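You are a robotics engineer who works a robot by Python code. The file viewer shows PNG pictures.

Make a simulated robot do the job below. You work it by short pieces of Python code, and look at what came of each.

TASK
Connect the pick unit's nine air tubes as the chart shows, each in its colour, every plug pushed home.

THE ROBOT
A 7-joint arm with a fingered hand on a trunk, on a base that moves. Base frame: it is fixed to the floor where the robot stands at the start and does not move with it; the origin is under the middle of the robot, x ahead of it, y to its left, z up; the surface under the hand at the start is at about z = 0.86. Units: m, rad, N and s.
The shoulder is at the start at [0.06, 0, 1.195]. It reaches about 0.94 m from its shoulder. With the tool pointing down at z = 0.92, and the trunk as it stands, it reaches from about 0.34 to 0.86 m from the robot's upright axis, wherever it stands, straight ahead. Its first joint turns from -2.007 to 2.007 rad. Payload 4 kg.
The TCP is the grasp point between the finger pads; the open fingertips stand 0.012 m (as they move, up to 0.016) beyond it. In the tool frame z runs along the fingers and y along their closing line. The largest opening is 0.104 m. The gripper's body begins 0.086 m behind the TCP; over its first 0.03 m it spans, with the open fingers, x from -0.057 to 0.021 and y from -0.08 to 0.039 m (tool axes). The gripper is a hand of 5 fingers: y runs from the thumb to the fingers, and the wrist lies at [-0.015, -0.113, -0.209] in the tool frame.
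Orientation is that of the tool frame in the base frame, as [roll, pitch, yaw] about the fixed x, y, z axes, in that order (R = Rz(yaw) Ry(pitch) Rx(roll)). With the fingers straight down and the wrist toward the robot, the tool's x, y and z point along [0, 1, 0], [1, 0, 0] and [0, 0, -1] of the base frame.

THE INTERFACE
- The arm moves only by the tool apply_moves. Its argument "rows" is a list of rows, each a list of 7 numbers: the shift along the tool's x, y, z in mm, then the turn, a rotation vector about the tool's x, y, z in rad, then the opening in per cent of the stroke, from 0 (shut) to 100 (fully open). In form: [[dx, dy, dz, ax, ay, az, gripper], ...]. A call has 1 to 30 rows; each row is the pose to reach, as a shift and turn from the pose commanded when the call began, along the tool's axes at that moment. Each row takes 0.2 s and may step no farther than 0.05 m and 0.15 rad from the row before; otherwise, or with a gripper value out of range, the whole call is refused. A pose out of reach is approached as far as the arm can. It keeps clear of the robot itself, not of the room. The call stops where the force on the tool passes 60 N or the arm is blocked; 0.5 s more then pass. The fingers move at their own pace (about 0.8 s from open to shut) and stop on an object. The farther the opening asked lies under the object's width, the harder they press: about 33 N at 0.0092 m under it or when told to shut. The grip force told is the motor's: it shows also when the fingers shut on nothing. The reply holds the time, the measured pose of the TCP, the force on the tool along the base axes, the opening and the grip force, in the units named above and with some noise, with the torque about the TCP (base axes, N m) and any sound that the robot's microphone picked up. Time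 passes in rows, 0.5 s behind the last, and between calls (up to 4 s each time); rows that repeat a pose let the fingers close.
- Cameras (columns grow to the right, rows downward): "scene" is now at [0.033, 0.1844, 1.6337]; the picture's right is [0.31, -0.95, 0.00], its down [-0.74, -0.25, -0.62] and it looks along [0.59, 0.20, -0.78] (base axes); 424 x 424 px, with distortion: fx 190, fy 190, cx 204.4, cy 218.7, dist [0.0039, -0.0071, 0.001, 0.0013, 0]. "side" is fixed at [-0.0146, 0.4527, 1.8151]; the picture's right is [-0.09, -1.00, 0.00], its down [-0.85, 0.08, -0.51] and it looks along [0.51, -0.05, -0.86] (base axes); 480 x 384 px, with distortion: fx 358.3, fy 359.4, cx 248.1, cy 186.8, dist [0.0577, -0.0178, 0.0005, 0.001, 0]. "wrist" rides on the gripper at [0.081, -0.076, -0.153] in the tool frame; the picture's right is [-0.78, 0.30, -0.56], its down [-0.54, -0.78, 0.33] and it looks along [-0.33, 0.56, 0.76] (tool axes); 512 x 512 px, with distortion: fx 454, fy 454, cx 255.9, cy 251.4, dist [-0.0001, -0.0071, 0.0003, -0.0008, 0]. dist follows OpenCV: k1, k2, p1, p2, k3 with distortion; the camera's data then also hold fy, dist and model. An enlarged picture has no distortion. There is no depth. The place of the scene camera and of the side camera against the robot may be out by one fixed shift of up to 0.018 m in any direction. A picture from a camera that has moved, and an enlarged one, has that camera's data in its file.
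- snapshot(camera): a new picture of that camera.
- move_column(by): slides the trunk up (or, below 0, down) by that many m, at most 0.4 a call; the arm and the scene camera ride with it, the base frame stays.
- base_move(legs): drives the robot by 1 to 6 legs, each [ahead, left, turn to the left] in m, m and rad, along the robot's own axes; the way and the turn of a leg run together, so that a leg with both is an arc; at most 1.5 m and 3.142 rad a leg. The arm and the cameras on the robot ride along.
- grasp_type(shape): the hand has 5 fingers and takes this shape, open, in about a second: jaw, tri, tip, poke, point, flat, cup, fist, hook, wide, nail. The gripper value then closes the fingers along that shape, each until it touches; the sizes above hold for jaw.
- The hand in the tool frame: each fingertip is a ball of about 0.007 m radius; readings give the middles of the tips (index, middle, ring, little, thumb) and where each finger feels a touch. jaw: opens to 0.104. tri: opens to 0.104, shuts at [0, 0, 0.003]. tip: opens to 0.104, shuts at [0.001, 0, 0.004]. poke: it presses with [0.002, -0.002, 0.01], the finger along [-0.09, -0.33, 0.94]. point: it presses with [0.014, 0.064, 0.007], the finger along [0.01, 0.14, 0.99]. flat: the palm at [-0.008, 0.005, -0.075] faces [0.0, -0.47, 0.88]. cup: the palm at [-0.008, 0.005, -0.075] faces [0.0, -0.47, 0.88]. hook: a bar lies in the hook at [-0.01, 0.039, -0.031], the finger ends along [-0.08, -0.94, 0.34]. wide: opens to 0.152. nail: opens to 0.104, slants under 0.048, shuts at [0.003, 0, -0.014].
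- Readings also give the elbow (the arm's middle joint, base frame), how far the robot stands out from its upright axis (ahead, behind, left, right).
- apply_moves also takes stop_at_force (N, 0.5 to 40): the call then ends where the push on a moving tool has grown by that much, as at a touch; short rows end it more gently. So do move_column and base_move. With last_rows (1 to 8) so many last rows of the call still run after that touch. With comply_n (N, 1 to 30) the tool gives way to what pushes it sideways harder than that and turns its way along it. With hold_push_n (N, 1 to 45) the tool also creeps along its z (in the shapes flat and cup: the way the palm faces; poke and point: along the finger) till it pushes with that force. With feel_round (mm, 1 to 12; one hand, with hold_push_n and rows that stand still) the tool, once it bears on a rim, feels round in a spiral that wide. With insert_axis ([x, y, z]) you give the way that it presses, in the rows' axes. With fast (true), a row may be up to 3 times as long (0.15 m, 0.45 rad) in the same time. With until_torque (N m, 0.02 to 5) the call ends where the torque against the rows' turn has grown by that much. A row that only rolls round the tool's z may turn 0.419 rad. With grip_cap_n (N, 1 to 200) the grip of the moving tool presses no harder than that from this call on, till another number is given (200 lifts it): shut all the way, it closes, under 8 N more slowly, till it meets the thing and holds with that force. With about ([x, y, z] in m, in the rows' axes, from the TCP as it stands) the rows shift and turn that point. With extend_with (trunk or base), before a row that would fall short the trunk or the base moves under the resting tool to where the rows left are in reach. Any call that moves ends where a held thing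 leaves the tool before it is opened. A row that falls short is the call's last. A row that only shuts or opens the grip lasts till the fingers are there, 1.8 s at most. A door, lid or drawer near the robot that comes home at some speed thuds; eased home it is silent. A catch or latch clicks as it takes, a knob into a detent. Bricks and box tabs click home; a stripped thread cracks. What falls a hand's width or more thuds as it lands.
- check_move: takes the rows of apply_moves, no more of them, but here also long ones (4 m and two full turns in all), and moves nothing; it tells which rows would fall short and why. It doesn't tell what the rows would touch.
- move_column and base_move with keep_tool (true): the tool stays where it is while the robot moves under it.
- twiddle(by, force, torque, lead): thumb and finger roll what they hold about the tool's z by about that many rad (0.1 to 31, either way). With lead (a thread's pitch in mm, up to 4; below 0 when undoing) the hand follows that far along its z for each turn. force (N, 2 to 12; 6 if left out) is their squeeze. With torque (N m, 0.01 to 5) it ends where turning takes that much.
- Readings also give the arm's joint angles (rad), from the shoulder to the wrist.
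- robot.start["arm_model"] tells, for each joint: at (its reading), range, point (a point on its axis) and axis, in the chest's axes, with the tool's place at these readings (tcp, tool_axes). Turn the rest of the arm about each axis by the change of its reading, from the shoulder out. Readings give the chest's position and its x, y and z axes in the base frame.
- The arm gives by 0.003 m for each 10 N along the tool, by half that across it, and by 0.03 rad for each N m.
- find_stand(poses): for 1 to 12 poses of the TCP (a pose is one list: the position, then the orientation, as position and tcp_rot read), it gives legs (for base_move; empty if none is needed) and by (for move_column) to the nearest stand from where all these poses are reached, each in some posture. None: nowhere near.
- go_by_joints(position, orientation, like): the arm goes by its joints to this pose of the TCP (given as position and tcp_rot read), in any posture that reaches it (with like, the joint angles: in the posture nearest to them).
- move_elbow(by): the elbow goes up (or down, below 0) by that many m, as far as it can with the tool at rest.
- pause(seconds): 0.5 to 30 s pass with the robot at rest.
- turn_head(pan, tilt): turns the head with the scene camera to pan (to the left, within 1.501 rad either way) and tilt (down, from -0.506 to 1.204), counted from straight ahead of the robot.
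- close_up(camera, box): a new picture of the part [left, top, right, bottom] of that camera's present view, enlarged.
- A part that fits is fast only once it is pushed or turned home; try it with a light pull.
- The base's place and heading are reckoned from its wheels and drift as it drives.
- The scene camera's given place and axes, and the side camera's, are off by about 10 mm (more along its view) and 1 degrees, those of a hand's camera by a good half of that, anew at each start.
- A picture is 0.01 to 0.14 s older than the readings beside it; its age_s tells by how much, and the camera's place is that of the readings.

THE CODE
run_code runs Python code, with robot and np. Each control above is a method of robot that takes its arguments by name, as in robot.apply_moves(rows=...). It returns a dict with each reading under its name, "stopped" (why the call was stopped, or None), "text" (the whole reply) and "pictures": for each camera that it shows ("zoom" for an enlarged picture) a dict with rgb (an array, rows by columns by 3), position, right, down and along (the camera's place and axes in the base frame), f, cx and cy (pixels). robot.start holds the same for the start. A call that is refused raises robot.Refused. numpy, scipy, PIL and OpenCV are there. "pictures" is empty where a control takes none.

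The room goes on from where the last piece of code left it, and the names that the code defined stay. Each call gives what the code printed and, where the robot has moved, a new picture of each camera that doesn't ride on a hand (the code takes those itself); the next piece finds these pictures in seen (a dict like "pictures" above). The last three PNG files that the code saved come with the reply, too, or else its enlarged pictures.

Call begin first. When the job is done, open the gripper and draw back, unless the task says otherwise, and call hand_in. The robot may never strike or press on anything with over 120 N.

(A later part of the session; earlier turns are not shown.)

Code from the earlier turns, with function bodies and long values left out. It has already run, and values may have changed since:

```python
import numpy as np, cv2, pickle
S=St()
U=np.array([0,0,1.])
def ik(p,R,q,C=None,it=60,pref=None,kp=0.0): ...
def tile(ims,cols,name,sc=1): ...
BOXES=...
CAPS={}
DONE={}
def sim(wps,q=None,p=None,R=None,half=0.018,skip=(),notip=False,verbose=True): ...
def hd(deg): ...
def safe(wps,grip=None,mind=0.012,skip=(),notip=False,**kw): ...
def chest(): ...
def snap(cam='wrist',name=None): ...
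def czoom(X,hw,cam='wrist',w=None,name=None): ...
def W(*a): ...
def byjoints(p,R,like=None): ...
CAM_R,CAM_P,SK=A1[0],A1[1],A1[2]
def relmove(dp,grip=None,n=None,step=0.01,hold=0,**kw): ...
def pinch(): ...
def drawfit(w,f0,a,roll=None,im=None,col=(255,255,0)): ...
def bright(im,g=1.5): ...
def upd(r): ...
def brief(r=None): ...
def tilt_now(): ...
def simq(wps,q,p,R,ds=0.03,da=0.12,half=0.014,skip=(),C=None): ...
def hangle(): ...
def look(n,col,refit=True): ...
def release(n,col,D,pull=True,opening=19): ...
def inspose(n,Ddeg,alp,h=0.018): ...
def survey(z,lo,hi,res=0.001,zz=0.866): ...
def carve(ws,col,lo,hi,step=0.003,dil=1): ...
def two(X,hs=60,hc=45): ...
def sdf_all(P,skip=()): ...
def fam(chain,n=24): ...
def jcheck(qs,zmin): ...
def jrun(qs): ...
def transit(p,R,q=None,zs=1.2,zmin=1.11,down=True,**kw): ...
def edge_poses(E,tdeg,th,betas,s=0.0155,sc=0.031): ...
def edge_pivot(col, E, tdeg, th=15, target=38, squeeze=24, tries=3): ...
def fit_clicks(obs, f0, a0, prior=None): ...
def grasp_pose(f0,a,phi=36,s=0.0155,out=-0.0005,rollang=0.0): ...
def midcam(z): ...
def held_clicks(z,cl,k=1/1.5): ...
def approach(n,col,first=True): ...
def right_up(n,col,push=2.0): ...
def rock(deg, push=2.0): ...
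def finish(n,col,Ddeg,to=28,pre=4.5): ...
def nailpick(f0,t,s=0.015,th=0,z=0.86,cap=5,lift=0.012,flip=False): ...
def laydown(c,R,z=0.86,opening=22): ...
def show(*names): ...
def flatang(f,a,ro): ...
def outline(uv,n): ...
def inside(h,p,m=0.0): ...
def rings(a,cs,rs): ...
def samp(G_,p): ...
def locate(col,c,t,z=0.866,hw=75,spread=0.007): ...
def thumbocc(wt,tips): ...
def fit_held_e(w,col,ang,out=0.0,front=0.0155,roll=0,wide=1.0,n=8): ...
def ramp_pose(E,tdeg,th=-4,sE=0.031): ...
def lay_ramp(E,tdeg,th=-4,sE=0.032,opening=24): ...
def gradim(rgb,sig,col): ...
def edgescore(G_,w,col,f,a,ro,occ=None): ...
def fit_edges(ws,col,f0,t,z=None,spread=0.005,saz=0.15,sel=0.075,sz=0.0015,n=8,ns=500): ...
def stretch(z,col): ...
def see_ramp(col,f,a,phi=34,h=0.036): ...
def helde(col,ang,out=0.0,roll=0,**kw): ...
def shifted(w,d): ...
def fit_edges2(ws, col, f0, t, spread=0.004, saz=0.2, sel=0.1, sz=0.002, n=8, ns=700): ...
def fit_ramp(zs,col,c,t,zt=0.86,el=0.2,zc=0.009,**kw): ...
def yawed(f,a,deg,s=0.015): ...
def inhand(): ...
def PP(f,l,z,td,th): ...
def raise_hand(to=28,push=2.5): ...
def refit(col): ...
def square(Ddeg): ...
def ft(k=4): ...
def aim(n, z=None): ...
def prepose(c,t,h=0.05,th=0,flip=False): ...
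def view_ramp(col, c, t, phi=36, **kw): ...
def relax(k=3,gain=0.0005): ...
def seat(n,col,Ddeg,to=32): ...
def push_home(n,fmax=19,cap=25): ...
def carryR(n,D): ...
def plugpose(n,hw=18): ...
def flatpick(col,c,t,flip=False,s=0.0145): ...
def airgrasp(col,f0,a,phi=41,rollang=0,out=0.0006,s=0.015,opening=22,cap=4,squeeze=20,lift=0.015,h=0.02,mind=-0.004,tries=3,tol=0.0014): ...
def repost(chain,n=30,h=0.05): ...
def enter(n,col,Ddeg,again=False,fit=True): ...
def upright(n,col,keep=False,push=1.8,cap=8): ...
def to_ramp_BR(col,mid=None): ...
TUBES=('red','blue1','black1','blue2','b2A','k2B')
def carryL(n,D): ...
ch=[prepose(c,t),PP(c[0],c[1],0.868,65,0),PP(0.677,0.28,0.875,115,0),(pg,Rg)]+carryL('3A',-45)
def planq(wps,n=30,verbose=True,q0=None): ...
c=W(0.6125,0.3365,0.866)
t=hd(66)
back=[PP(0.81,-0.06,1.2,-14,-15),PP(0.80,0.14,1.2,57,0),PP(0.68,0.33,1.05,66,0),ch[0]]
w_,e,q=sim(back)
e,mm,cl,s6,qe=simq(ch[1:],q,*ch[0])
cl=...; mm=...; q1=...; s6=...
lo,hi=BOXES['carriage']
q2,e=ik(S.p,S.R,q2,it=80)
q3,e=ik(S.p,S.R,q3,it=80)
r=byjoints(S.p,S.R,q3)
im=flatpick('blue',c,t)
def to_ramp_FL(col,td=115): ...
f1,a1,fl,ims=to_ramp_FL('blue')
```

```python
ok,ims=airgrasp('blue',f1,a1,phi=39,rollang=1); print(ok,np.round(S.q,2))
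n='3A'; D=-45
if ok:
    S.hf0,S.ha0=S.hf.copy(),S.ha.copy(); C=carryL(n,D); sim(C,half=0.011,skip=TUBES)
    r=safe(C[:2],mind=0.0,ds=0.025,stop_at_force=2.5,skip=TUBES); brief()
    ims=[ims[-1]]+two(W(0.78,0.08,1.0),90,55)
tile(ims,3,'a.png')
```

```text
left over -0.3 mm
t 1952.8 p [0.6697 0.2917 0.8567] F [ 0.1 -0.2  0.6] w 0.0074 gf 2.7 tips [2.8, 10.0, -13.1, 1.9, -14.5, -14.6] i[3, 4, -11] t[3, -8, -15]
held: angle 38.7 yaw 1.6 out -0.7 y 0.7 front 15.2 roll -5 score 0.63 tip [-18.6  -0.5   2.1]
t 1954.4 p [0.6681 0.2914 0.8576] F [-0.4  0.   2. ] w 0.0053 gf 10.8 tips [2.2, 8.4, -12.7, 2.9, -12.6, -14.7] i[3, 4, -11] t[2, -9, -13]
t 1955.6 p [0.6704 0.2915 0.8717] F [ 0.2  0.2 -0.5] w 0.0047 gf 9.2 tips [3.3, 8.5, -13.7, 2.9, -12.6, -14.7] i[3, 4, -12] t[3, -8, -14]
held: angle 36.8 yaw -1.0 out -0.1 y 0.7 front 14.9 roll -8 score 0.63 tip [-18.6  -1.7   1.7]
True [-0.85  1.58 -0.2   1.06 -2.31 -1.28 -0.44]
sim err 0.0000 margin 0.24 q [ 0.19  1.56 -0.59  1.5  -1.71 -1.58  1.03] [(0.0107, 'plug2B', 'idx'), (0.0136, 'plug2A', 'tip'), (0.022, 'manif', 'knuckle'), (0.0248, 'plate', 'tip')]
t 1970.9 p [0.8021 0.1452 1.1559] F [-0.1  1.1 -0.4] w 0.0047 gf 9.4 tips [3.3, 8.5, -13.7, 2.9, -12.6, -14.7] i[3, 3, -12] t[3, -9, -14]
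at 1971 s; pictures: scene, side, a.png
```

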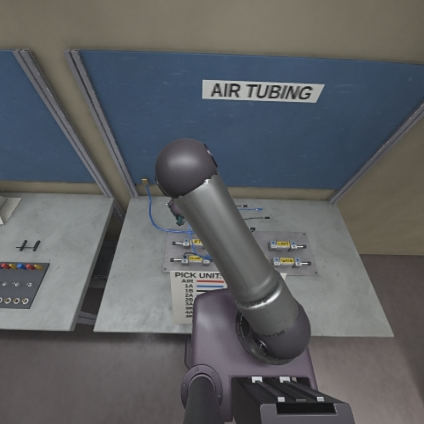

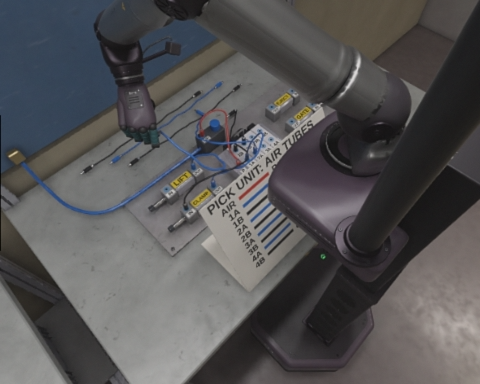

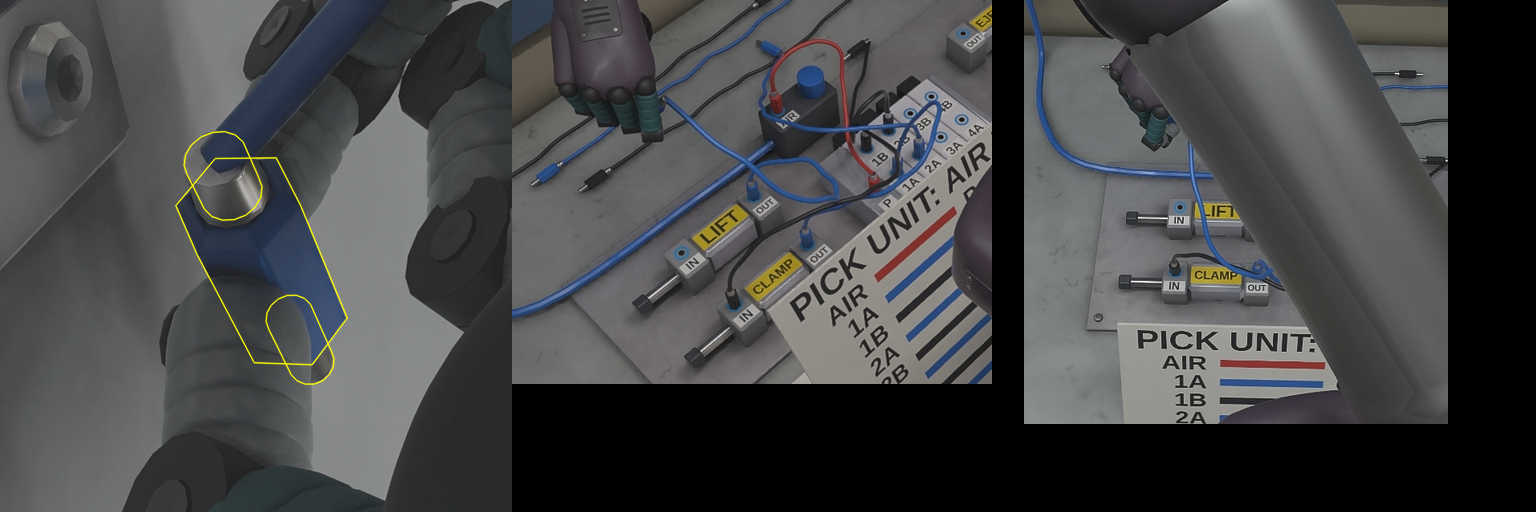

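```python
r=safe(C[2:4],mind=0.0,ds=0.025,stop_at_force=2.5,skip=TUBES); brief(); i0=refit('blue')
if not r['stopped']:
    p1,R1=inspose(n,D,46,0.016); wps=[(p1+0.025*hd(-80)+0.012*U,R1),(p1,R1)]
    r=safe(wps,mind=-0.002,skip=TUBES,ds=0.012,stop_at_force=2.5); brief()
S.hoff=np.zeros(3); d,i1=look(n,'blue',False)
tile([i1,snap('wrist')]+two(W(0.78,-0.08,0.97),70,45),2,'a.png')
```

```text
t 1985.7 p [ 0.7519 -0.1869  1.1009] F [ 1.   0.2 -0.9] w 0.0047 gf 8.8 tips [3.3, 8.5, -13.7, 2.9, -12.6, -14.7] i[4, 4, -12] t[4, -8, -14]
held: angle 37.6 yaw -2.1 out 0.2 y 0.7 front 15.1 roll -10 score 0.52 tip [-18.4  -2.3   2.4]
t 1994.0 p [ 0.725  -0.1463  0.9438] F [-0.5 -1.2  0. ] w 0.0043 gf 9.1 tips [3.9, 8.5, -12.6, 2.9, -12.6, -14.7] i[4, 5, -12] t[3, -7, -14]
  hole off [-0. -0.] score 0.51 tip->hole [  0.8   0.3 -13.9] tilt [ 3.3 -6. ]
at 1994 s; pictures: scene, side, a.png
```

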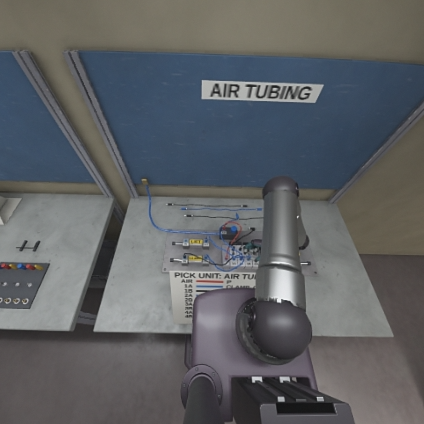

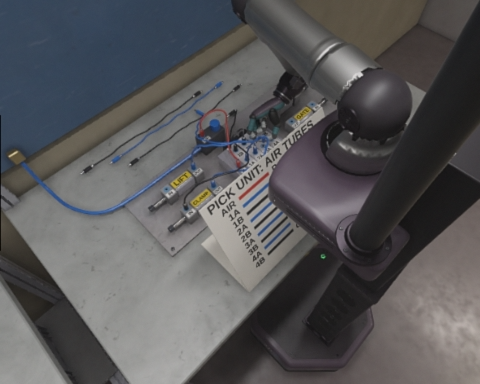

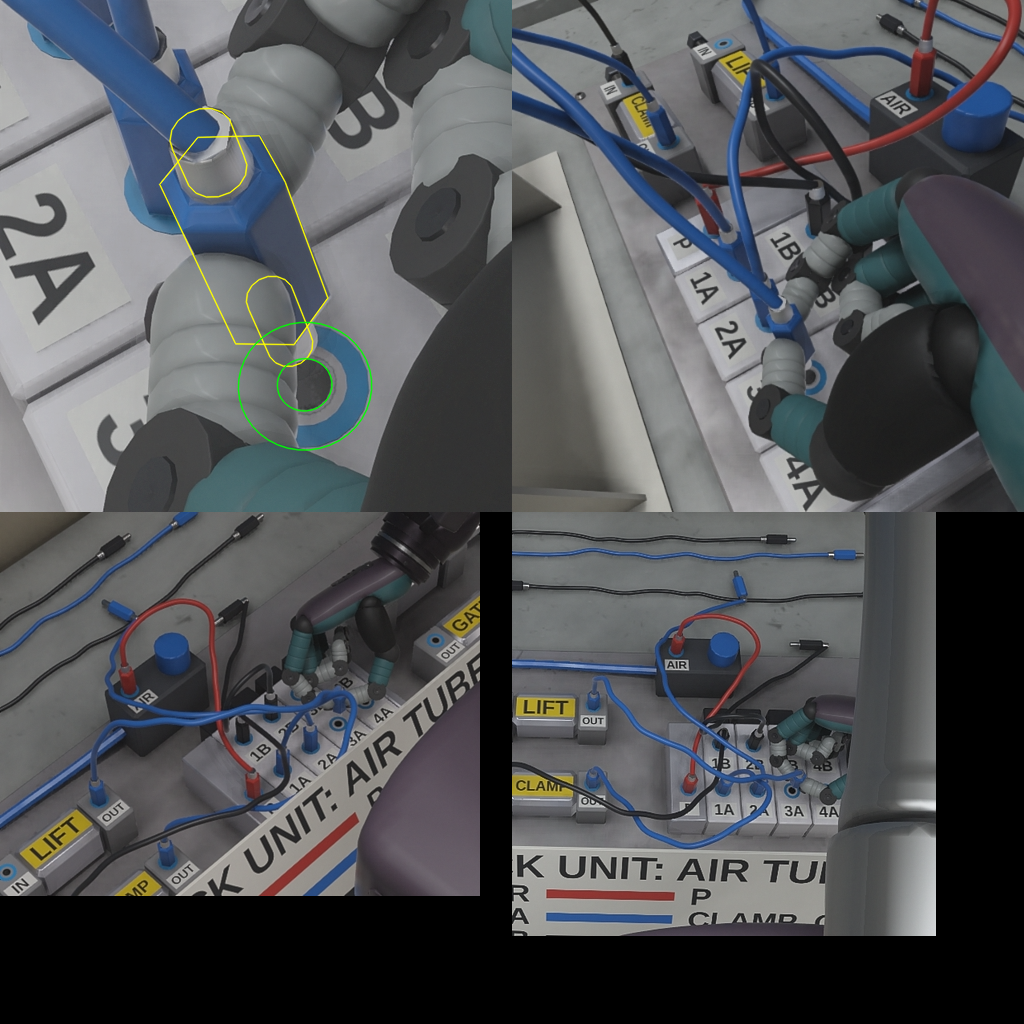

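```python
print(n,D)
ok,ims=enter(n,'blue',D,fit=False)
print(ok); brief()
tile(ims) if ims else None
```

```text
3A -45
  hole off [0.2 0.8] score 0.48 tip->hole [  0.6   1.3 -16.6] tilt [ 4.4 -4.7]
  hole off [-0.6  0.6] score 0.52 tip->hole [ 0.4 -1.2 -5.9] tilt [ 4.6 -4.5]
  hole off [0.1 0.8] score 0.44 tip->hole [ 0.3  0.7 -5.1] tilt [ 4.6 -4.7]
STOPPED stopped in row 8: touch
t 1998.9 p [ 0.7253 -0.1443  0.9261] F [-1.6 -0.2 -0.7] w 0.0039 gf 10.9 tips [3.0, 9.0, -12.2, 2.9, -12.6, -14.7] i[2, 4, -12] t[3, -8, -10]
  hole off [0.4 1.5] score 0.41 tip->hole [-0.2 -0.8  2.5] tilt [ 4.6 -4.7]
  hole off [0.4 1.5] score 0.42 tip->hole [-0.2 -0.8  2.5] tilt [ 4.6 -4.7]
entered
True
t 1998.9 p [ 0.7253 -0.1443  0.9261] F [-1.6 -0.2 -0.7] w 0.0039 gf 10.9 tips [3.0, 9.0, -12.2, 2.9, -12.6, -14.7] i[2, 4, -12] t[3, -8, -10]
Traceback (most recent call last):
  File "code239", line 4, in <module>
    tile(ims) if ims else None
    ~~~~^^^^^
TypeError: tile() missing 2 required positional arguments: 'cols' and 'name'
at 1999 s; pictures: scene, side, 2450_zoom.png, 2454_zoom.png, 2456_zoom.png
```

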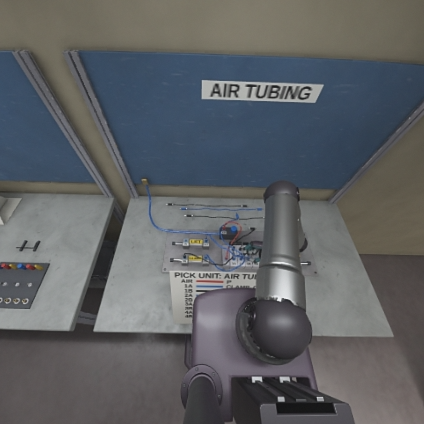

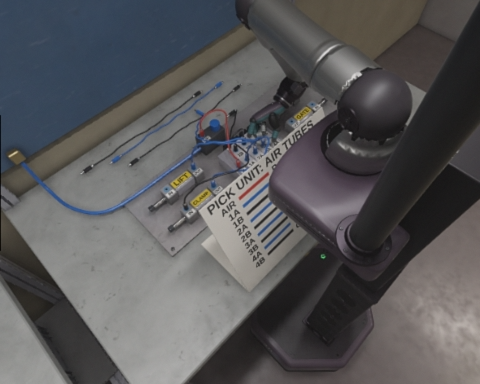

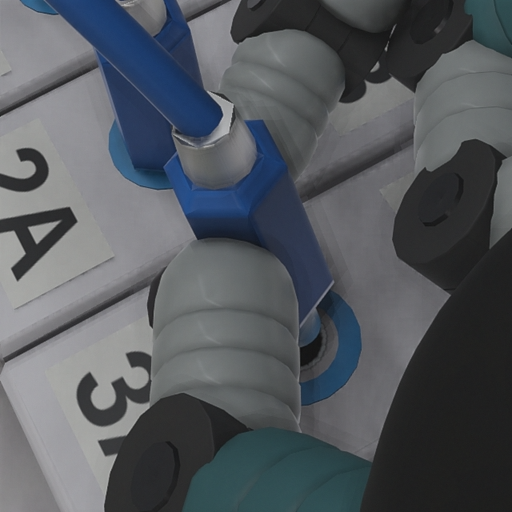

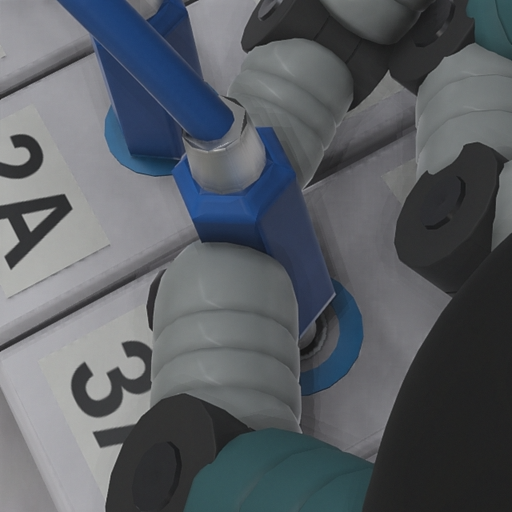

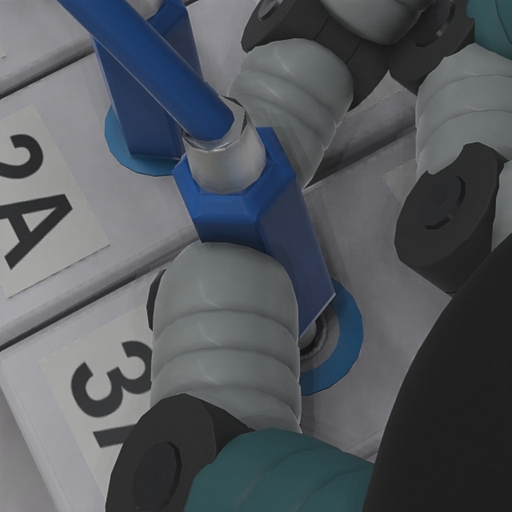

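```python
r=upright(n,'blue'); print(type(r)); brief()
ims=plugpose(n); tile(ims,2,'a.png')
```

```text
STOPPED stopped in row 5: touch
t 2003.8 p [ 0.7271 -0.1476  0.9253] F [-1.8  0.8 -0.5] w 0.0043 gf 8.0 tips [4.3, 8.6, -12.3, 2.6, -13.0, -14.5] i[2, 3, -11] t[2, -8, -11]
  hole off [-0.2 -0.9] score 0.22 tip->hole [-0.4 -1.3  2.9] tilt [-0.1  2.4]
<class 'tuple'>
t 2003.8 p [ 0.7271 -0.1476  0.9253] F [-1.8  0.8 -0.5] w 0.0043 gf 8.0 tips [4.3, 8.6, -12.3, 2.6, -13.0, -14.5] i[2, 3, -11] t[2, -8, -11]
at 2004 s; pictures: scene, side, a.png
```

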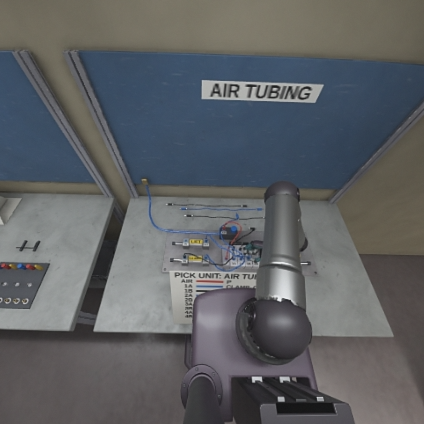

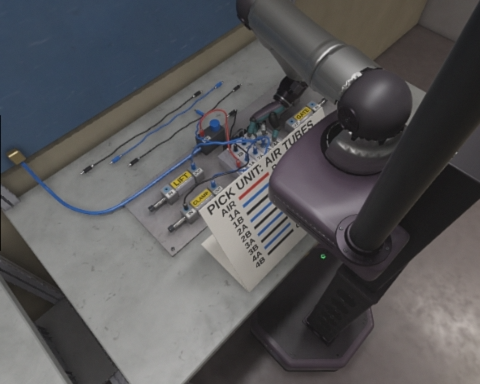

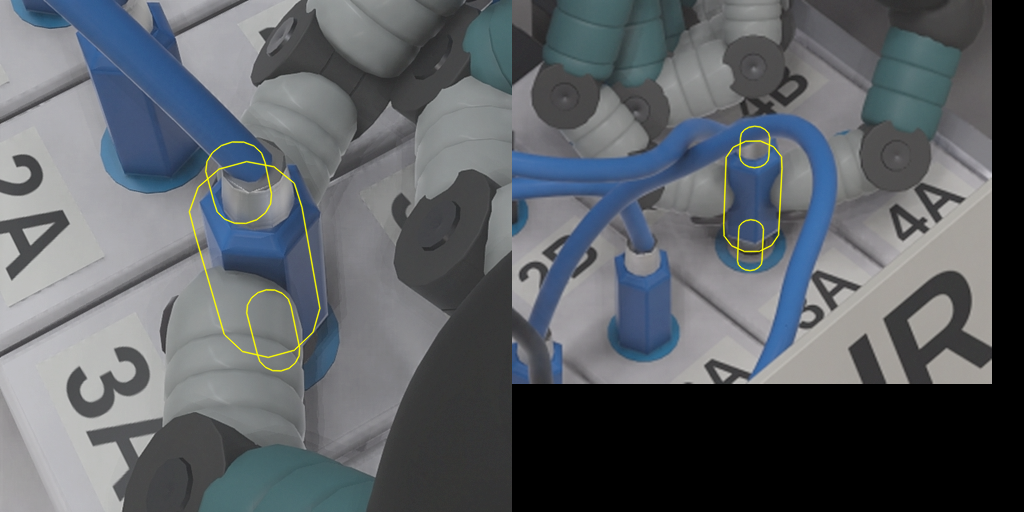

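```python
raise_hand(34); brief(); relax(); brief()
print('pinch rel socket (F,L,U mm)', np.round([(pinch()-SK[n])@hd(0)*1000,(pinch()-SK[n])@hd(90)*1000,(pinch()-SK[n])[2]*1000],1), 'alongD', round((pinch()-SK[n])@hd(D)*1000,1))
ims=plugpose(n); tile(ims,2,'a.png')
```

```text
t 2005.3 p [ 0.7287 -0.1496  0.9232] F [-2.7  0.4  1.6] w 0.0043 gf 7.9 tips [5.0, 7.8, -12.2, 2.6, -13.0, -14.5] i[3, 5, -12] t[1, -7, -11]
t 2009.3 p [ 0.7295 -0.1497  0.9231] F [-0.8  0.2  1.9] w 0.0043 gf 4.8 tips [3.8, 9.0, -11.8, 2.6, -13.0, -14.5] i[1, 4, -10] t[1, -8, -14]
pinch rel socket (F,L,U mm) [-0.7  0.8 21.8] alongD -1.0
at 2009 s; pictures: scene, side, a.png
```

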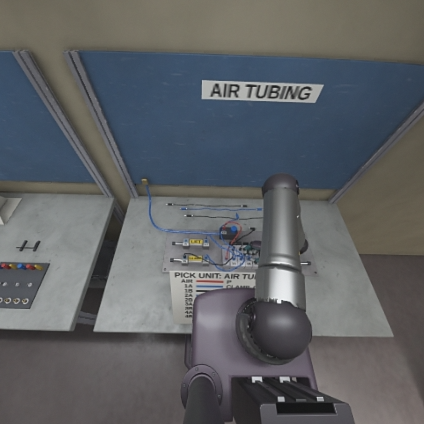

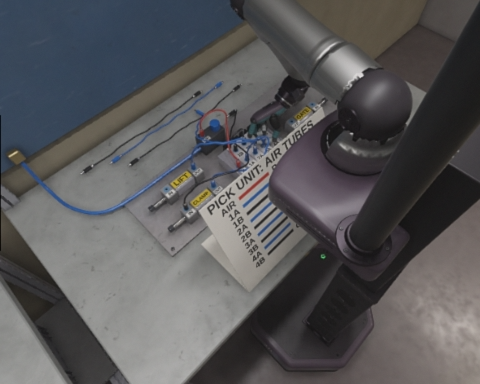

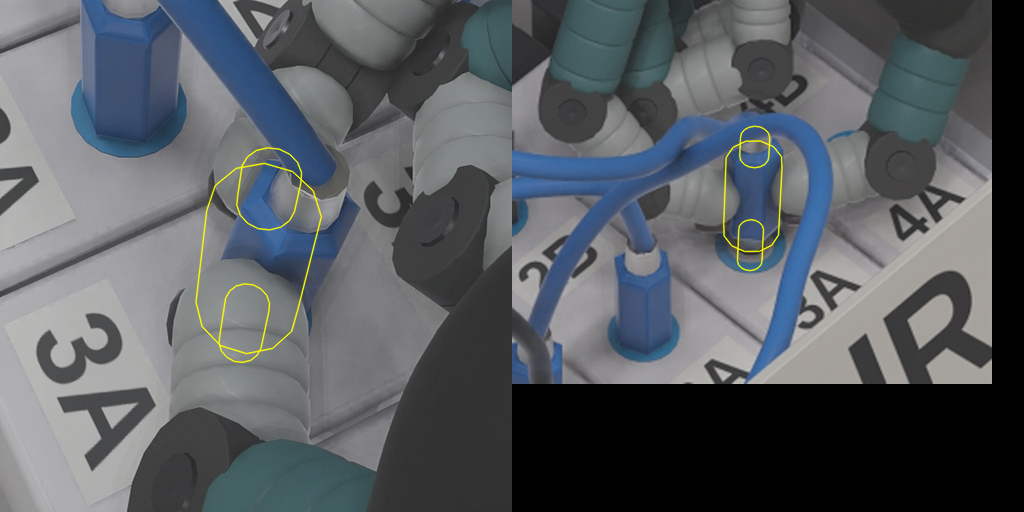

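```python
import glob,re
hf0,ha0=S.hf.copy(),S.ha.copy()
im=refit('blue'); print(inhand())
f=S.p+S.R@S.hf; a=S.R@S.ha
print('front rel socket',np.round((f-SK[n])*1000,1),'axis',np.round(a,3),'tilt',np.round(tilt_now(),1), 'alongD tilt',np.degrees(np.arcsin(-a@hd(D))))
zs=czoom(SK[n]+0.02*U,14,'side')
tile([im,drawfit(zs,f,a,None,bright(zs,1.3)),bright(czoom(SK[n]+0.02*U,8,'scene'),1.3)],3,'a.png')
```

```text
held: angle 61.5 yaw -3.2 out -3.4 y 1.0 front 15.5 roll -20 score 0.45 tip [-13.2  -2.5   8.2]
(-0.003433898815612051, 0.015491881658315042, array([0.8785, 0.    , 0.4777]))
front rel socket [ 1.7 -0.6  6.9] axis [-0.082  0.056 -0.995] tilt [-4.7  3.2] alongD tilt 5.628043449648814
at 2009 s; pictures: a.png
```

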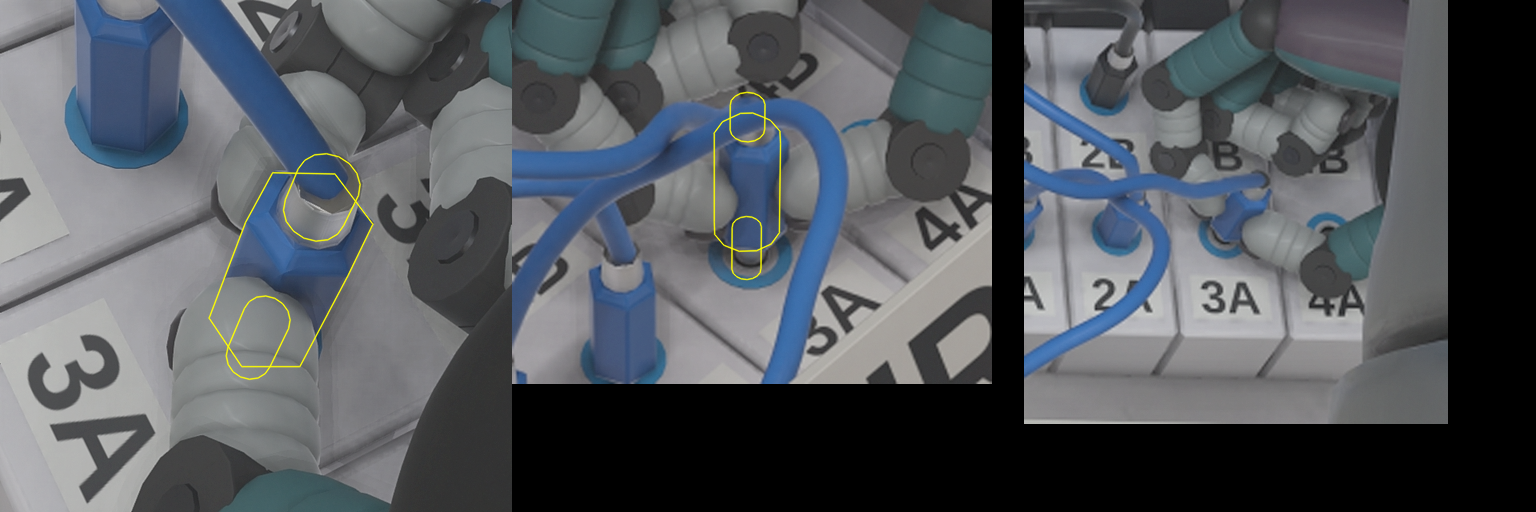

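```python
relmove(-0.001*hd(D)-0.0005*U,n=1,hold=2); brief()
ok=finish(n,'blue',D,pre=3.0); print(ok)
tile([S.i_open]+plugpose(n),3,'a.png')
```

```text
t 2010.6 p [ 0.7294 -0.1495  0.9226] F [-0.5  1.1  0.9] w 0.005 gf 4.5 tips [3.0, 8.6, -13.4, 3.3, -13.2, -15.4] i[1, 3, -12] t[1, -8, -15]
t 2011.6 p [ 0.7286 -0.1482  0.923 ] F [-0.2  1.1  3. ] w 0.0054 gf 7.8 tips [3.0, 8.6, -13.4, 3.3, -12.1, -16.8] i[2, 4, -12] t[1, -9, -14]
height 23.3
centre: last corr [ 0.1 -0.8  0.2]
t 2017.8 p [ 0.7294 -0.152   0.9229] F [ 0.3  0.2 -0. ] w 0.0097 gf 6.1 tips [3.3, 10.7, -13.6, 2.2, -13.3, -15.8] i[0, 6, -11] t[2, -7, -16]
>> heard: snap
push [(22.2, 4.8), (22.0, 7.2), (21.6, 10.4), (20.2, 11.5), (19.2, 10.4), (18.9, 15.0), (15.8, 12.3), (16.2, 14.8), (12.3, 12.1), (11.7, 13.5)] snap
t 2027.7 p [ 0.7279 -0.1517  0.9119] F [-1.9  1.2 13.5] w 0.008 gf 24.9 tips [2.8, 9.0, -13.3, 2.4, -11.9, -14.9] i[0, 5, -8] t[0, -7, -10]
True
at 2028 s; pictures: scene, side, a.png
```

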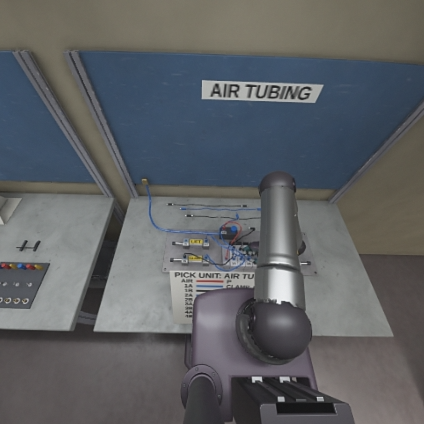

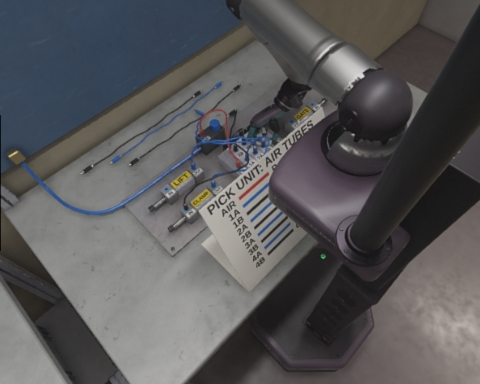

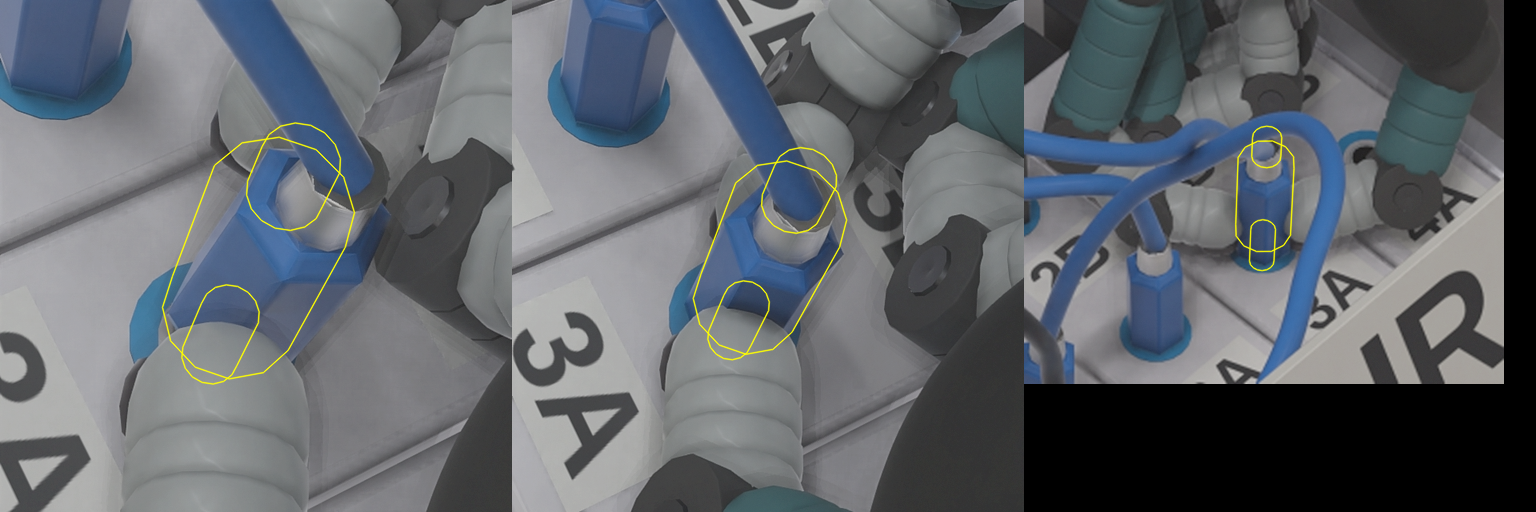

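```python
release(n,'blue',hd(-55)); 
safe([(S.p+0.03*U+0.06*hd(-85),S.R)],mind=-0.002); brief()
tile([bright(czoom(SK['3A']+0.02*U,40,'side'),1.3),bright(czoom(W(1.0,0.0,0.87),110,'side'),1.3)],2,'a.png')
print(S.q, DONE)
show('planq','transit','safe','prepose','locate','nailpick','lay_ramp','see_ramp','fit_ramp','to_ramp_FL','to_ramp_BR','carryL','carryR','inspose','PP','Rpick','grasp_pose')
```

```text
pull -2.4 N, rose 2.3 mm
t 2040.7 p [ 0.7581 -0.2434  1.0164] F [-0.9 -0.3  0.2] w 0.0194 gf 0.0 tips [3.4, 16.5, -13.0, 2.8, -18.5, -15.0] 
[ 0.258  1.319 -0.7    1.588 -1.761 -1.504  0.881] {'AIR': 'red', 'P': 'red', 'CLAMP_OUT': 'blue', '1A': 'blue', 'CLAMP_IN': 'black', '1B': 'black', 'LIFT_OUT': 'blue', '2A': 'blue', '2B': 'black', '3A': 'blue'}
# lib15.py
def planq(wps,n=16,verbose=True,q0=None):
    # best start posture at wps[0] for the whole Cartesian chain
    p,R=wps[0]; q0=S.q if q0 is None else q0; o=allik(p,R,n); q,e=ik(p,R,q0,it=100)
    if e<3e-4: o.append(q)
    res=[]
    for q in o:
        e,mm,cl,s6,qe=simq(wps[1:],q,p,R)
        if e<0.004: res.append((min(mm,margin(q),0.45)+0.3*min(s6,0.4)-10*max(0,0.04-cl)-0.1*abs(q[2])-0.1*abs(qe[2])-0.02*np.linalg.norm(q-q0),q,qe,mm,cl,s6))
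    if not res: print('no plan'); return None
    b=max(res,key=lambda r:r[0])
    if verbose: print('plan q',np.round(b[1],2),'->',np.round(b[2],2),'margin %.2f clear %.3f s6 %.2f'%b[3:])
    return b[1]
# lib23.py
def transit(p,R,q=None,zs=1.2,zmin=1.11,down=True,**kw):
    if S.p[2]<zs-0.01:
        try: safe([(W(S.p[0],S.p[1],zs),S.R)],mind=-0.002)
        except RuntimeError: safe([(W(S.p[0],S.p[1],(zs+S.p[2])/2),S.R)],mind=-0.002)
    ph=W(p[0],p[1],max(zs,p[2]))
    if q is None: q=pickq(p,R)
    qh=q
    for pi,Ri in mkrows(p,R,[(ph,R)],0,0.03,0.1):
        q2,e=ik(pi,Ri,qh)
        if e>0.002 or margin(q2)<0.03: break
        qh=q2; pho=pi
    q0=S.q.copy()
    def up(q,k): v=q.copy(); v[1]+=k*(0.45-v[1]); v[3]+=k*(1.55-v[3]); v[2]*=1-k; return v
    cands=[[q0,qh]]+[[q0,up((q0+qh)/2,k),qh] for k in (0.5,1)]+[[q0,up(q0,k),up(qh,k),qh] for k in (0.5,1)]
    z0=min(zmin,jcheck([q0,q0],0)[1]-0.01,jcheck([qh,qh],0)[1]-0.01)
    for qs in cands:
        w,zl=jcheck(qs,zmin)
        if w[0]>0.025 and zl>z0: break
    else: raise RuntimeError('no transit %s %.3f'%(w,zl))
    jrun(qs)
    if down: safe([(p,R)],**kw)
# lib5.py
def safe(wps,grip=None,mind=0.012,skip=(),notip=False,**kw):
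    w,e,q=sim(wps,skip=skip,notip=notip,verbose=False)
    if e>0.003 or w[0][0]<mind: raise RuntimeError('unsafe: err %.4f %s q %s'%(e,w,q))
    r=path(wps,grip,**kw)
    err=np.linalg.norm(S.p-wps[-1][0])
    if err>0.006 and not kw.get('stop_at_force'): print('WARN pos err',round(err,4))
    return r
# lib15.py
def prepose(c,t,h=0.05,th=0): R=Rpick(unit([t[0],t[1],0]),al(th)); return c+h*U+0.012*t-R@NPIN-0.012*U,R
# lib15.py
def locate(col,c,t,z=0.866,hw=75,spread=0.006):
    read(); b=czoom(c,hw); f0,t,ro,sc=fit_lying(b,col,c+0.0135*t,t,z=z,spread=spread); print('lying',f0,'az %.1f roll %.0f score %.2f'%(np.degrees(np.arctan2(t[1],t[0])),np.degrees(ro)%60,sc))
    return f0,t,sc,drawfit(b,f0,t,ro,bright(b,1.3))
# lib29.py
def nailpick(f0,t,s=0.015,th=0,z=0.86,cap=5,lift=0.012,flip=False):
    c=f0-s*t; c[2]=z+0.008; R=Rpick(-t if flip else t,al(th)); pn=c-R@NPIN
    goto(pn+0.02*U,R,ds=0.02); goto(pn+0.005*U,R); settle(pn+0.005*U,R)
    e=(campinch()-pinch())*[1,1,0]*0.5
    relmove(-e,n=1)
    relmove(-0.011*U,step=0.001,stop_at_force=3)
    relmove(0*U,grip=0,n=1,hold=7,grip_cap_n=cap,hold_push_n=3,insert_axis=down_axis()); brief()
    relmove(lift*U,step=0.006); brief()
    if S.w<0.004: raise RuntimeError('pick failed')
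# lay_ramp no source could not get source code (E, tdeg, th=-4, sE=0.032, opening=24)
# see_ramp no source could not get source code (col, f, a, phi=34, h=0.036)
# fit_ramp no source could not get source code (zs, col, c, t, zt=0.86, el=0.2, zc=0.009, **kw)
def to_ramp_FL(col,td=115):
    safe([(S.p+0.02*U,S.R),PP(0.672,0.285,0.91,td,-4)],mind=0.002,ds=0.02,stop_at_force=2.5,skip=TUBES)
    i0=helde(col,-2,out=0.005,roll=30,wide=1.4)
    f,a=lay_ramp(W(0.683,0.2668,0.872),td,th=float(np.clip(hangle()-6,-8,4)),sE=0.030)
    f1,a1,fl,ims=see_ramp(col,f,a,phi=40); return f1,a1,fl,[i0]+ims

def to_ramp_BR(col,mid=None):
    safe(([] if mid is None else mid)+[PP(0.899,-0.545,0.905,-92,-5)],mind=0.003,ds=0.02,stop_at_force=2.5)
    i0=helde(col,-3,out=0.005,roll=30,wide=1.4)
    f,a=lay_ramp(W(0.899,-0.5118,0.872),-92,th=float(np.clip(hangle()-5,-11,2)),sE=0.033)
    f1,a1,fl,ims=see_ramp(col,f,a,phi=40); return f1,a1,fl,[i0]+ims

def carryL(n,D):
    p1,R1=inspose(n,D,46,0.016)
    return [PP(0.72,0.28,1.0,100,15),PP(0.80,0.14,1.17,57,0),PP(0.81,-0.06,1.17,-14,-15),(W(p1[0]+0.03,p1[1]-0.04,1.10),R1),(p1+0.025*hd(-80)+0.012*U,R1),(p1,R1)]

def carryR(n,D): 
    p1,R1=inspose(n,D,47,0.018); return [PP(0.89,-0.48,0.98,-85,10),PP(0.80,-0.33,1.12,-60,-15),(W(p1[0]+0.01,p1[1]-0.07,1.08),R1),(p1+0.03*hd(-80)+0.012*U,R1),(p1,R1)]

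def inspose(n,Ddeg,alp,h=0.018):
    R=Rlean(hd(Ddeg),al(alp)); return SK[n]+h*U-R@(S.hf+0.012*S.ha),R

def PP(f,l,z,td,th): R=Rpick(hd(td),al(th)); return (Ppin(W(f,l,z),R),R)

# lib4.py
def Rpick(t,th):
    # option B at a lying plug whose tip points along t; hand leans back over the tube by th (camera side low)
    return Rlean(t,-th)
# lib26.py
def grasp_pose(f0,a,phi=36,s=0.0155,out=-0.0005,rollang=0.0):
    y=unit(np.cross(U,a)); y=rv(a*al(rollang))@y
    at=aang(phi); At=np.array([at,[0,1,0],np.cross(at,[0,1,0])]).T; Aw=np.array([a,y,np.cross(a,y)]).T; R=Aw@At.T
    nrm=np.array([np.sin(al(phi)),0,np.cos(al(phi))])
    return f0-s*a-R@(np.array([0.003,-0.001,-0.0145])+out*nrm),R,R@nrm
at 2041 s; pictures: scene, side, a.png
```

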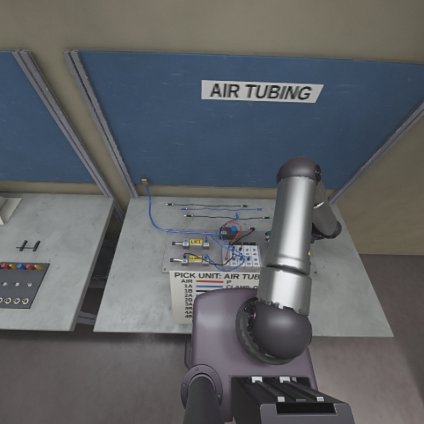

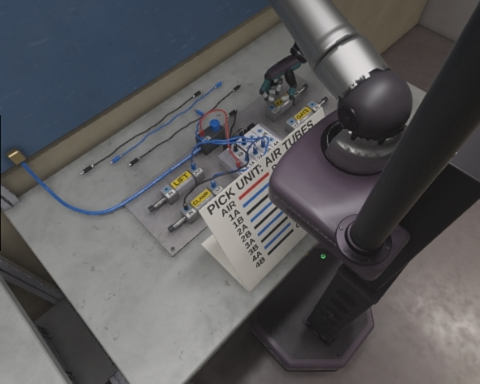

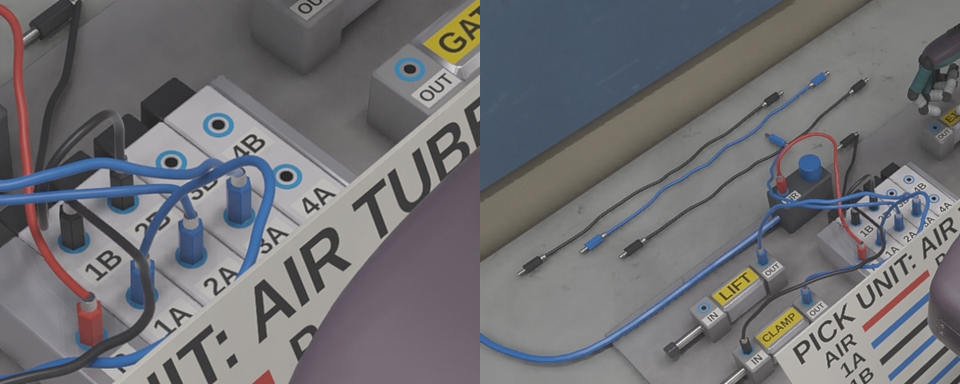

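```python
import ast
def last(name):
    out=None
    for fn in sorted(glob.glob('lib*.py'),key=lambda s:int(re.findall(r'\d+',s)[0])):
        t=open(fn).read()
        try: tr=ast.parse(t)
        except: continue
        for nd in tr.body:
            if isinstance(nd,ast.FunctionDef) and nd.name==name: out='# '+fn+'\n'+ast.get_source_segment(t,nd)
    print(out)
for nm in ['lay_ramp','see_ramp','fit_ramp','prepose','helde','refit','hangle','square','approach','yawed','sim','Rlean','Ppin','byjoints','jrun','pickq','inhand','ortho','onz','czoom','tri']: last(nm)
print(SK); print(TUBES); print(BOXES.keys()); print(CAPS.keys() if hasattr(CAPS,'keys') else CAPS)
```

```text
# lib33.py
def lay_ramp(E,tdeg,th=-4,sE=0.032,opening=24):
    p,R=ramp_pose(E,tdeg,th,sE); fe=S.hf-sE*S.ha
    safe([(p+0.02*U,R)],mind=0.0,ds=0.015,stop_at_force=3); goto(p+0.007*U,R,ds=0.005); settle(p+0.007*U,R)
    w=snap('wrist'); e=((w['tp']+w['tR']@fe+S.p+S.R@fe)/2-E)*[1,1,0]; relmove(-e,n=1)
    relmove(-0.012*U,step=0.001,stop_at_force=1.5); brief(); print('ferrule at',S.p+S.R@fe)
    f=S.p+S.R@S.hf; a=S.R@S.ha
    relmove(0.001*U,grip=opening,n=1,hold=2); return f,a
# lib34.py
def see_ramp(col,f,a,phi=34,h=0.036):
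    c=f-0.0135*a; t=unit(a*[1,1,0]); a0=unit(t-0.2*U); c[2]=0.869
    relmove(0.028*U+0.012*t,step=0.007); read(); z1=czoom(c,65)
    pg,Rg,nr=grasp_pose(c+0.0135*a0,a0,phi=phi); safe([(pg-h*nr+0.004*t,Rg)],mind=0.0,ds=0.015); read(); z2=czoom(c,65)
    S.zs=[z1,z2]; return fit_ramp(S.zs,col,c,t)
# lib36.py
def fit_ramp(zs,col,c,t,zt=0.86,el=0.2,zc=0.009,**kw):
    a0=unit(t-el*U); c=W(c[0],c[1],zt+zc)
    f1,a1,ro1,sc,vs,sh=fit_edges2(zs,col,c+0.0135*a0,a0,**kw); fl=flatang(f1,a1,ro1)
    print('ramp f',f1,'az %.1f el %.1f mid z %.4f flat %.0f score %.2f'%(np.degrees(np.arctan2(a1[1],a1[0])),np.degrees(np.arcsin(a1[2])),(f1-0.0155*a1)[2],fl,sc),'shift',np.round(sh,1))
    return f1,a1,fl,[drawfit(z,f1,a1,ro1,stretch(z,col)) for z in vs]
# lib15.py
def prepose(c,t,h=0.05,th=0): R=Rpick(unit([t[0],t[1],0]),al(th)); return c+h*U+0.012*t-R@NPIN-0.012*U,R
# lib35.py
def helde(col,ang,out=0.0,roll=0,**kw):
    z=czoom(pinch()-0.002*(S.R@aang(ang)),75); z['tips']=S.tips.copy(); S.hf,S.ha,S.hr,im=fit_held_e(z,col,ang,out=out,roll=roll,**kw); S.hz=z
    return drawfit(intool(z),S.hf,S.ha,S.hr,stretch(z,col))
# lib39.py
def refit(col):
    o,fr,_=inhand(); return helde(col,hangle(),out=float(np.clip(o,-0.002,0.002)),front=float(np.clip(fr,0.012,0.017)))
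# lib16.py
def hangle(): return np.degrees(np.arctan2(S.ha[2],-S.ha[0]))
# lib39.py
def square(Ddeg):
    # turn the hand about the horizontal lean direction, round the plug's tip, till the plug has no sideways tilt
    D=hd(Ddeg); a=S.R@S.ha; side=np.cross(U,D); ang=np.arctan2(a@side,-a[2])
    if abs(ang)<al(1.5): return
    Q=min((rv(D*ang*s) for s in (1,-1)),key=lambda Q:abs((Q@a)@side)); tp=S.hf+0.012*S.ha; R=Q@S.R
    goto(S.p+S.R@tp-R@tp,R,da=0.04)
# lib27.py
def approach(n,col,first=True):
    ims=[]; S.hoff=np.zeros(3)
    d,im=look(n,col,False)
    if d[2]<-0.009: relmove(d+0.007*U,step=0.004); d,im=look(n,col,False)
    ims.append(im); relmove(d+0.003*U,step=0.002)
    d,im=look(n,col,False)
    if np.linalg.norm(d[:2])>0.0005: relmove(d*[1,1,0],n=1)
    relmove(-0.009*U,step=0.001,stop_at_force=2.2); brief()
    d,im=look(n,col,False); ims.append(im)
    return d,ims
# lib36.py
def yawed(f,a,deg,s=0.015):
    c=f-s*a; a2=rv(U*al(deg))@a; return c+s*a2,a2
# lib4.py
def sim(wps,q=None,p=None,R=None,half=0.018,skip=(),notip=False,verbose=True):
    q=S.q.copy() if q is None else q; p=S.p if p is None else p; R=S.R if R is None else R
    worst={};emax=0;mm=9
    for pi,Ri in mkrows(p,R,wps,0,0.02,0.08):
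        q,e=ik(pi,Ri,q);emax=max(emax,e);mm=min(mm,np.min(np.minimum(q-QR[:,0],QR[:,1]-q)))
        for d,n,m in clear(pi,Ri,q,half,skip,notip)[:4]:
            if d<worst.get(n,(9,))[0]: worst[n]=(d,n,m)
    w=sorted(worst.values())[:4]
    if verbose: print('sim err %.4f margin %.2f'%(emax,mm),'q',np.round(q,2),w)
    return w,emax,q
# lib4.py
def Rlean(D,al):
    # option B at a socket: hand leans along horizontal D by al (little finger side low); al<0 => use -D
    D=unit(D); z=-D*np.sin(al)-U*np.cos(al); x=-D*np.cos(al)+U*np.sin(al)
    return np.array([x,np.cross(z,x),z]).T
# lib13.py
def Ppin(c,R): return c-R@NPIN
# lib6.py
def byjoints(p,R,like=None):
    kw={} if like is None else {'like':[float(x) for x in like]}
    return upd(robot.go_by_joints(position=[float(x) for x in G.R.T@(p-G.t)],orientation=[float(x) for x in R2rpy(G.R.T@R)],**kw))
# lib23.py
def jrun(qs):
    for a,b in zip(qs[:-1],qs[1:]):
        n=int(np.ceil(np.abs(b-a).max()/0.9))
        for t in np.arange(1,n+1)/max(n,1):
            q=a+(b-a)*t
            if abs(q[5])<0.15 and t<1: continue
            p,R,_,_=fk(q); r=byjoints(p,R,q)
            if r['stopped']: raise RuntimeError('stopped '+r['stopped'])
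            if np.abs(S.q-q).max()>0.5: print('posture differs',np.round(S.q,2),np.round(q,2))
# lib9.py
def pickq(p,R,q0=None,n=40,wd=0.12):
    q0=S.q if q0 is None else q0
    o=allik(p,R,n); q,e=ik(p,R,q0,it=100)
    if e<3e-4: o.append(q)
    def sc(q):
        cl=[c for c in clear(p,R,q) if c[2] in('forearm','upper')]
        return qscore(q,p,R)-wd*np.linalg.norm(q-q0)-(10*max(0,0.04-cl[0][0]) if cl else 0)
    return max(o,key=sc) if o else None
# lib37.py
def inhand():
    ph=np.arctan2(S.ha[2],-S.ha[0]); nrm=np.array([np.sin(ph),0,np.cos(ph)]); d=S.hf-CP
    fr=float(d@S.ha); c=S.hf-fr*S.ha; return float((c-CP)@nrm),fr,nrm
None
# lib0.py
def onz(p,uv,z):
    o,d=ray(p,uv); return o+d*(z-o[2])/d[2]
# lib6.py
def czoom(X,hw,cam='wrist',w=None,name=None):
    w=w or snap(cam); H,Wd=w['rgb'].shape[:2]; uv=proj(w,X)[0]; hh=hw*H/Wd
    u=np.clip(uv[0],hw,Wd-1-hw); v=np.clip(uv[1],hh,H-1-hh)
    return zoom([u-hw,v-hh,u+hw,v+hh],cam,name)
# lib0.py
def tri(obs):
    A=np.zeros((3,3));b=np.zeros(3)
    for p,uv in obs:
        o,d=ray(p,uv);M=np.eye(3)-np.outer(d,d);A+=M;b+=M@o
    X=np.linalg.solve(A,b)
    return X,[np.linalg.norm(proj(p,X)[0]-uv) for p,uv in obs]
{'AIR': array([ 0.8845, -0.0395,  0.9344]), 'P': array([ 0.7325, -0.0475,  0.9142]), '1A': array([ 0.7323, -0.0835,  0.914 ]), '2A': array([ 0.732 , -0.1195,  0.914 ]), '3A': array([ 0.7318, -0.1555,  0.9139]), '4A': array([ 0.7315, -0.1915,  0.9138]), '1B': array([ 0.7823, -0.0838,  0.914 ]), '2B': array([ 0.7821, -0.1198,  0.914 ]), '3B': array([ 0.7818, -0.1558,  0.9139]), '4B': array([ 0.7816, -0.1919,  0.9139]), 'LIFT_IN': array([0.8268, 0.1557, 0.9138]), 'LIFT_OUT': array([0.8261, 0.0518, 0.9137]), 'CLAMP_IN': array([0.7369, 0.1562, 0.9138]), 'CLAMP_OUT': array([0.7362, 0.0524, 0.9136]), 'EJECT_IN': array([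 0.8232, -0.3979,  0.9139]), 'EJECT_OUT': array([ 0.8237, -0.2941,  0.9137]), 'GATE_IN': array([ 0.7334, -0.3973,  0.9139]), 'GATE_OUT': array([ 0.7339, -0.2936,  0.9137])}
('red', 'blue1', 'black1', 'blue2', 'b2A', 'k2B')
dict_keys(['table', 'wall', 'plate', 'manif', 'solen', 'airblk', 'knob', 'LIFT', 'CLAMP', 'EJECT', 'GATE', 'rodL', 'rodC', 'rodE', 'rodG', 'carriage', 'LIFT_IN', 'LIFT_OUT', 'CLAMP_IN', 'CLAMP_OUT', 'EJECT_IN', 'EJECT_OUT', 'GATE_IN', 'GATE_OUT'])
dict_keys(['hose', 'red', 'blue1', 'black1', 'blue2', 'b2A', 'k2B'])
at 2041 s; pictures: none, as the robot has not moved
```

```python
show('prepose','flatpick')
print(CAPS['blue2'],CAPS['b2A'])
c=W(1.012,0.152,0.866); t=hd(90)
p,R=prepose(c,t,flip=True)
chain=[(p,R),(p-0.04*U,R),PP(0.98,0.22,0.95,-90,0),PP(0.80,0.33,1.0,-90,0),PP(0.688,0.285,0.91,-88,6),PP(0.688,0.285,0.875,-88,6)]
q=planq(chain,n=30); print(S.q)
```

```text
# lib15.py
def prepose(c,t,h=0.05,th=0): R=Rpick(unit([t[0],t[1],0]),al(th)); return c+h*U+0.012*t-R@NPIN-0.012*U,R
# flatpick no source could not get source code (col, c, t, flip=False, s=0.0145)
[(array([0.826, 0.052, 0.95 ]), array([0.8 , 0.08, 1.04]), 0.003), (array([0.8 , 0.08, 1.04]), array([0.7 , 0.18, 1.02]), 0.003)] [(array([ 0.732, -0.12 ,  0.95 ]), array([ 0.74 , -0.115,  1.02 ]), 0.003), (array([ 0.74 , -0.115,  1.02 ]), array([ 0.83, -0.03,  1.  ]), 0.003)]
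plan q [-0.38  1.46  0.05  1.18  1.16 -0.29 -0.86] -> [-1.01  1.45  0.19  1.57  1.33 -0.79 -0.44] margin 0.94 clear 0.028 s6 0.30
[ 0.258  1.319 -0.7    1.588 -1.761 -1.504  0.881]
at 2041 s; pictures: none, as the robot has not moved
```

```python
CAPS['blue2']=[(W(0.826,0.052,0.95),W(0.80,0.02,0.99),0.003),(W(0.80,0.02,0.99),W(0.732,-0.155,0.96),0.003)]
relmove(0*U,grip=26,n=1)
transit(p,R,q,zs=1.2,mind=0.002); brief(); print(S.q)
f0,t1,sc,im=locate('black',c,t)
tile([im,bright(snap('wrist')['rgb'],1.2)],2,'a.png')
```

```text
WARN pos err 0.0068
t 2060.3 p [1.0111 0.1384 0.8879] F [-0.3 -0.5  0. ] w 0.0269 gf 0.2 tips [1.8, 21.2, -12.7, 3.1, -20.9, -15.0] 
[-0.407  1.459  0.002  1.194  1.129 -0.269 -0.785]
lying [1.0112 0.165  0.866 ] az 90.4 score 0.95
at 2061 s; pictures: scene, side, a.png
```

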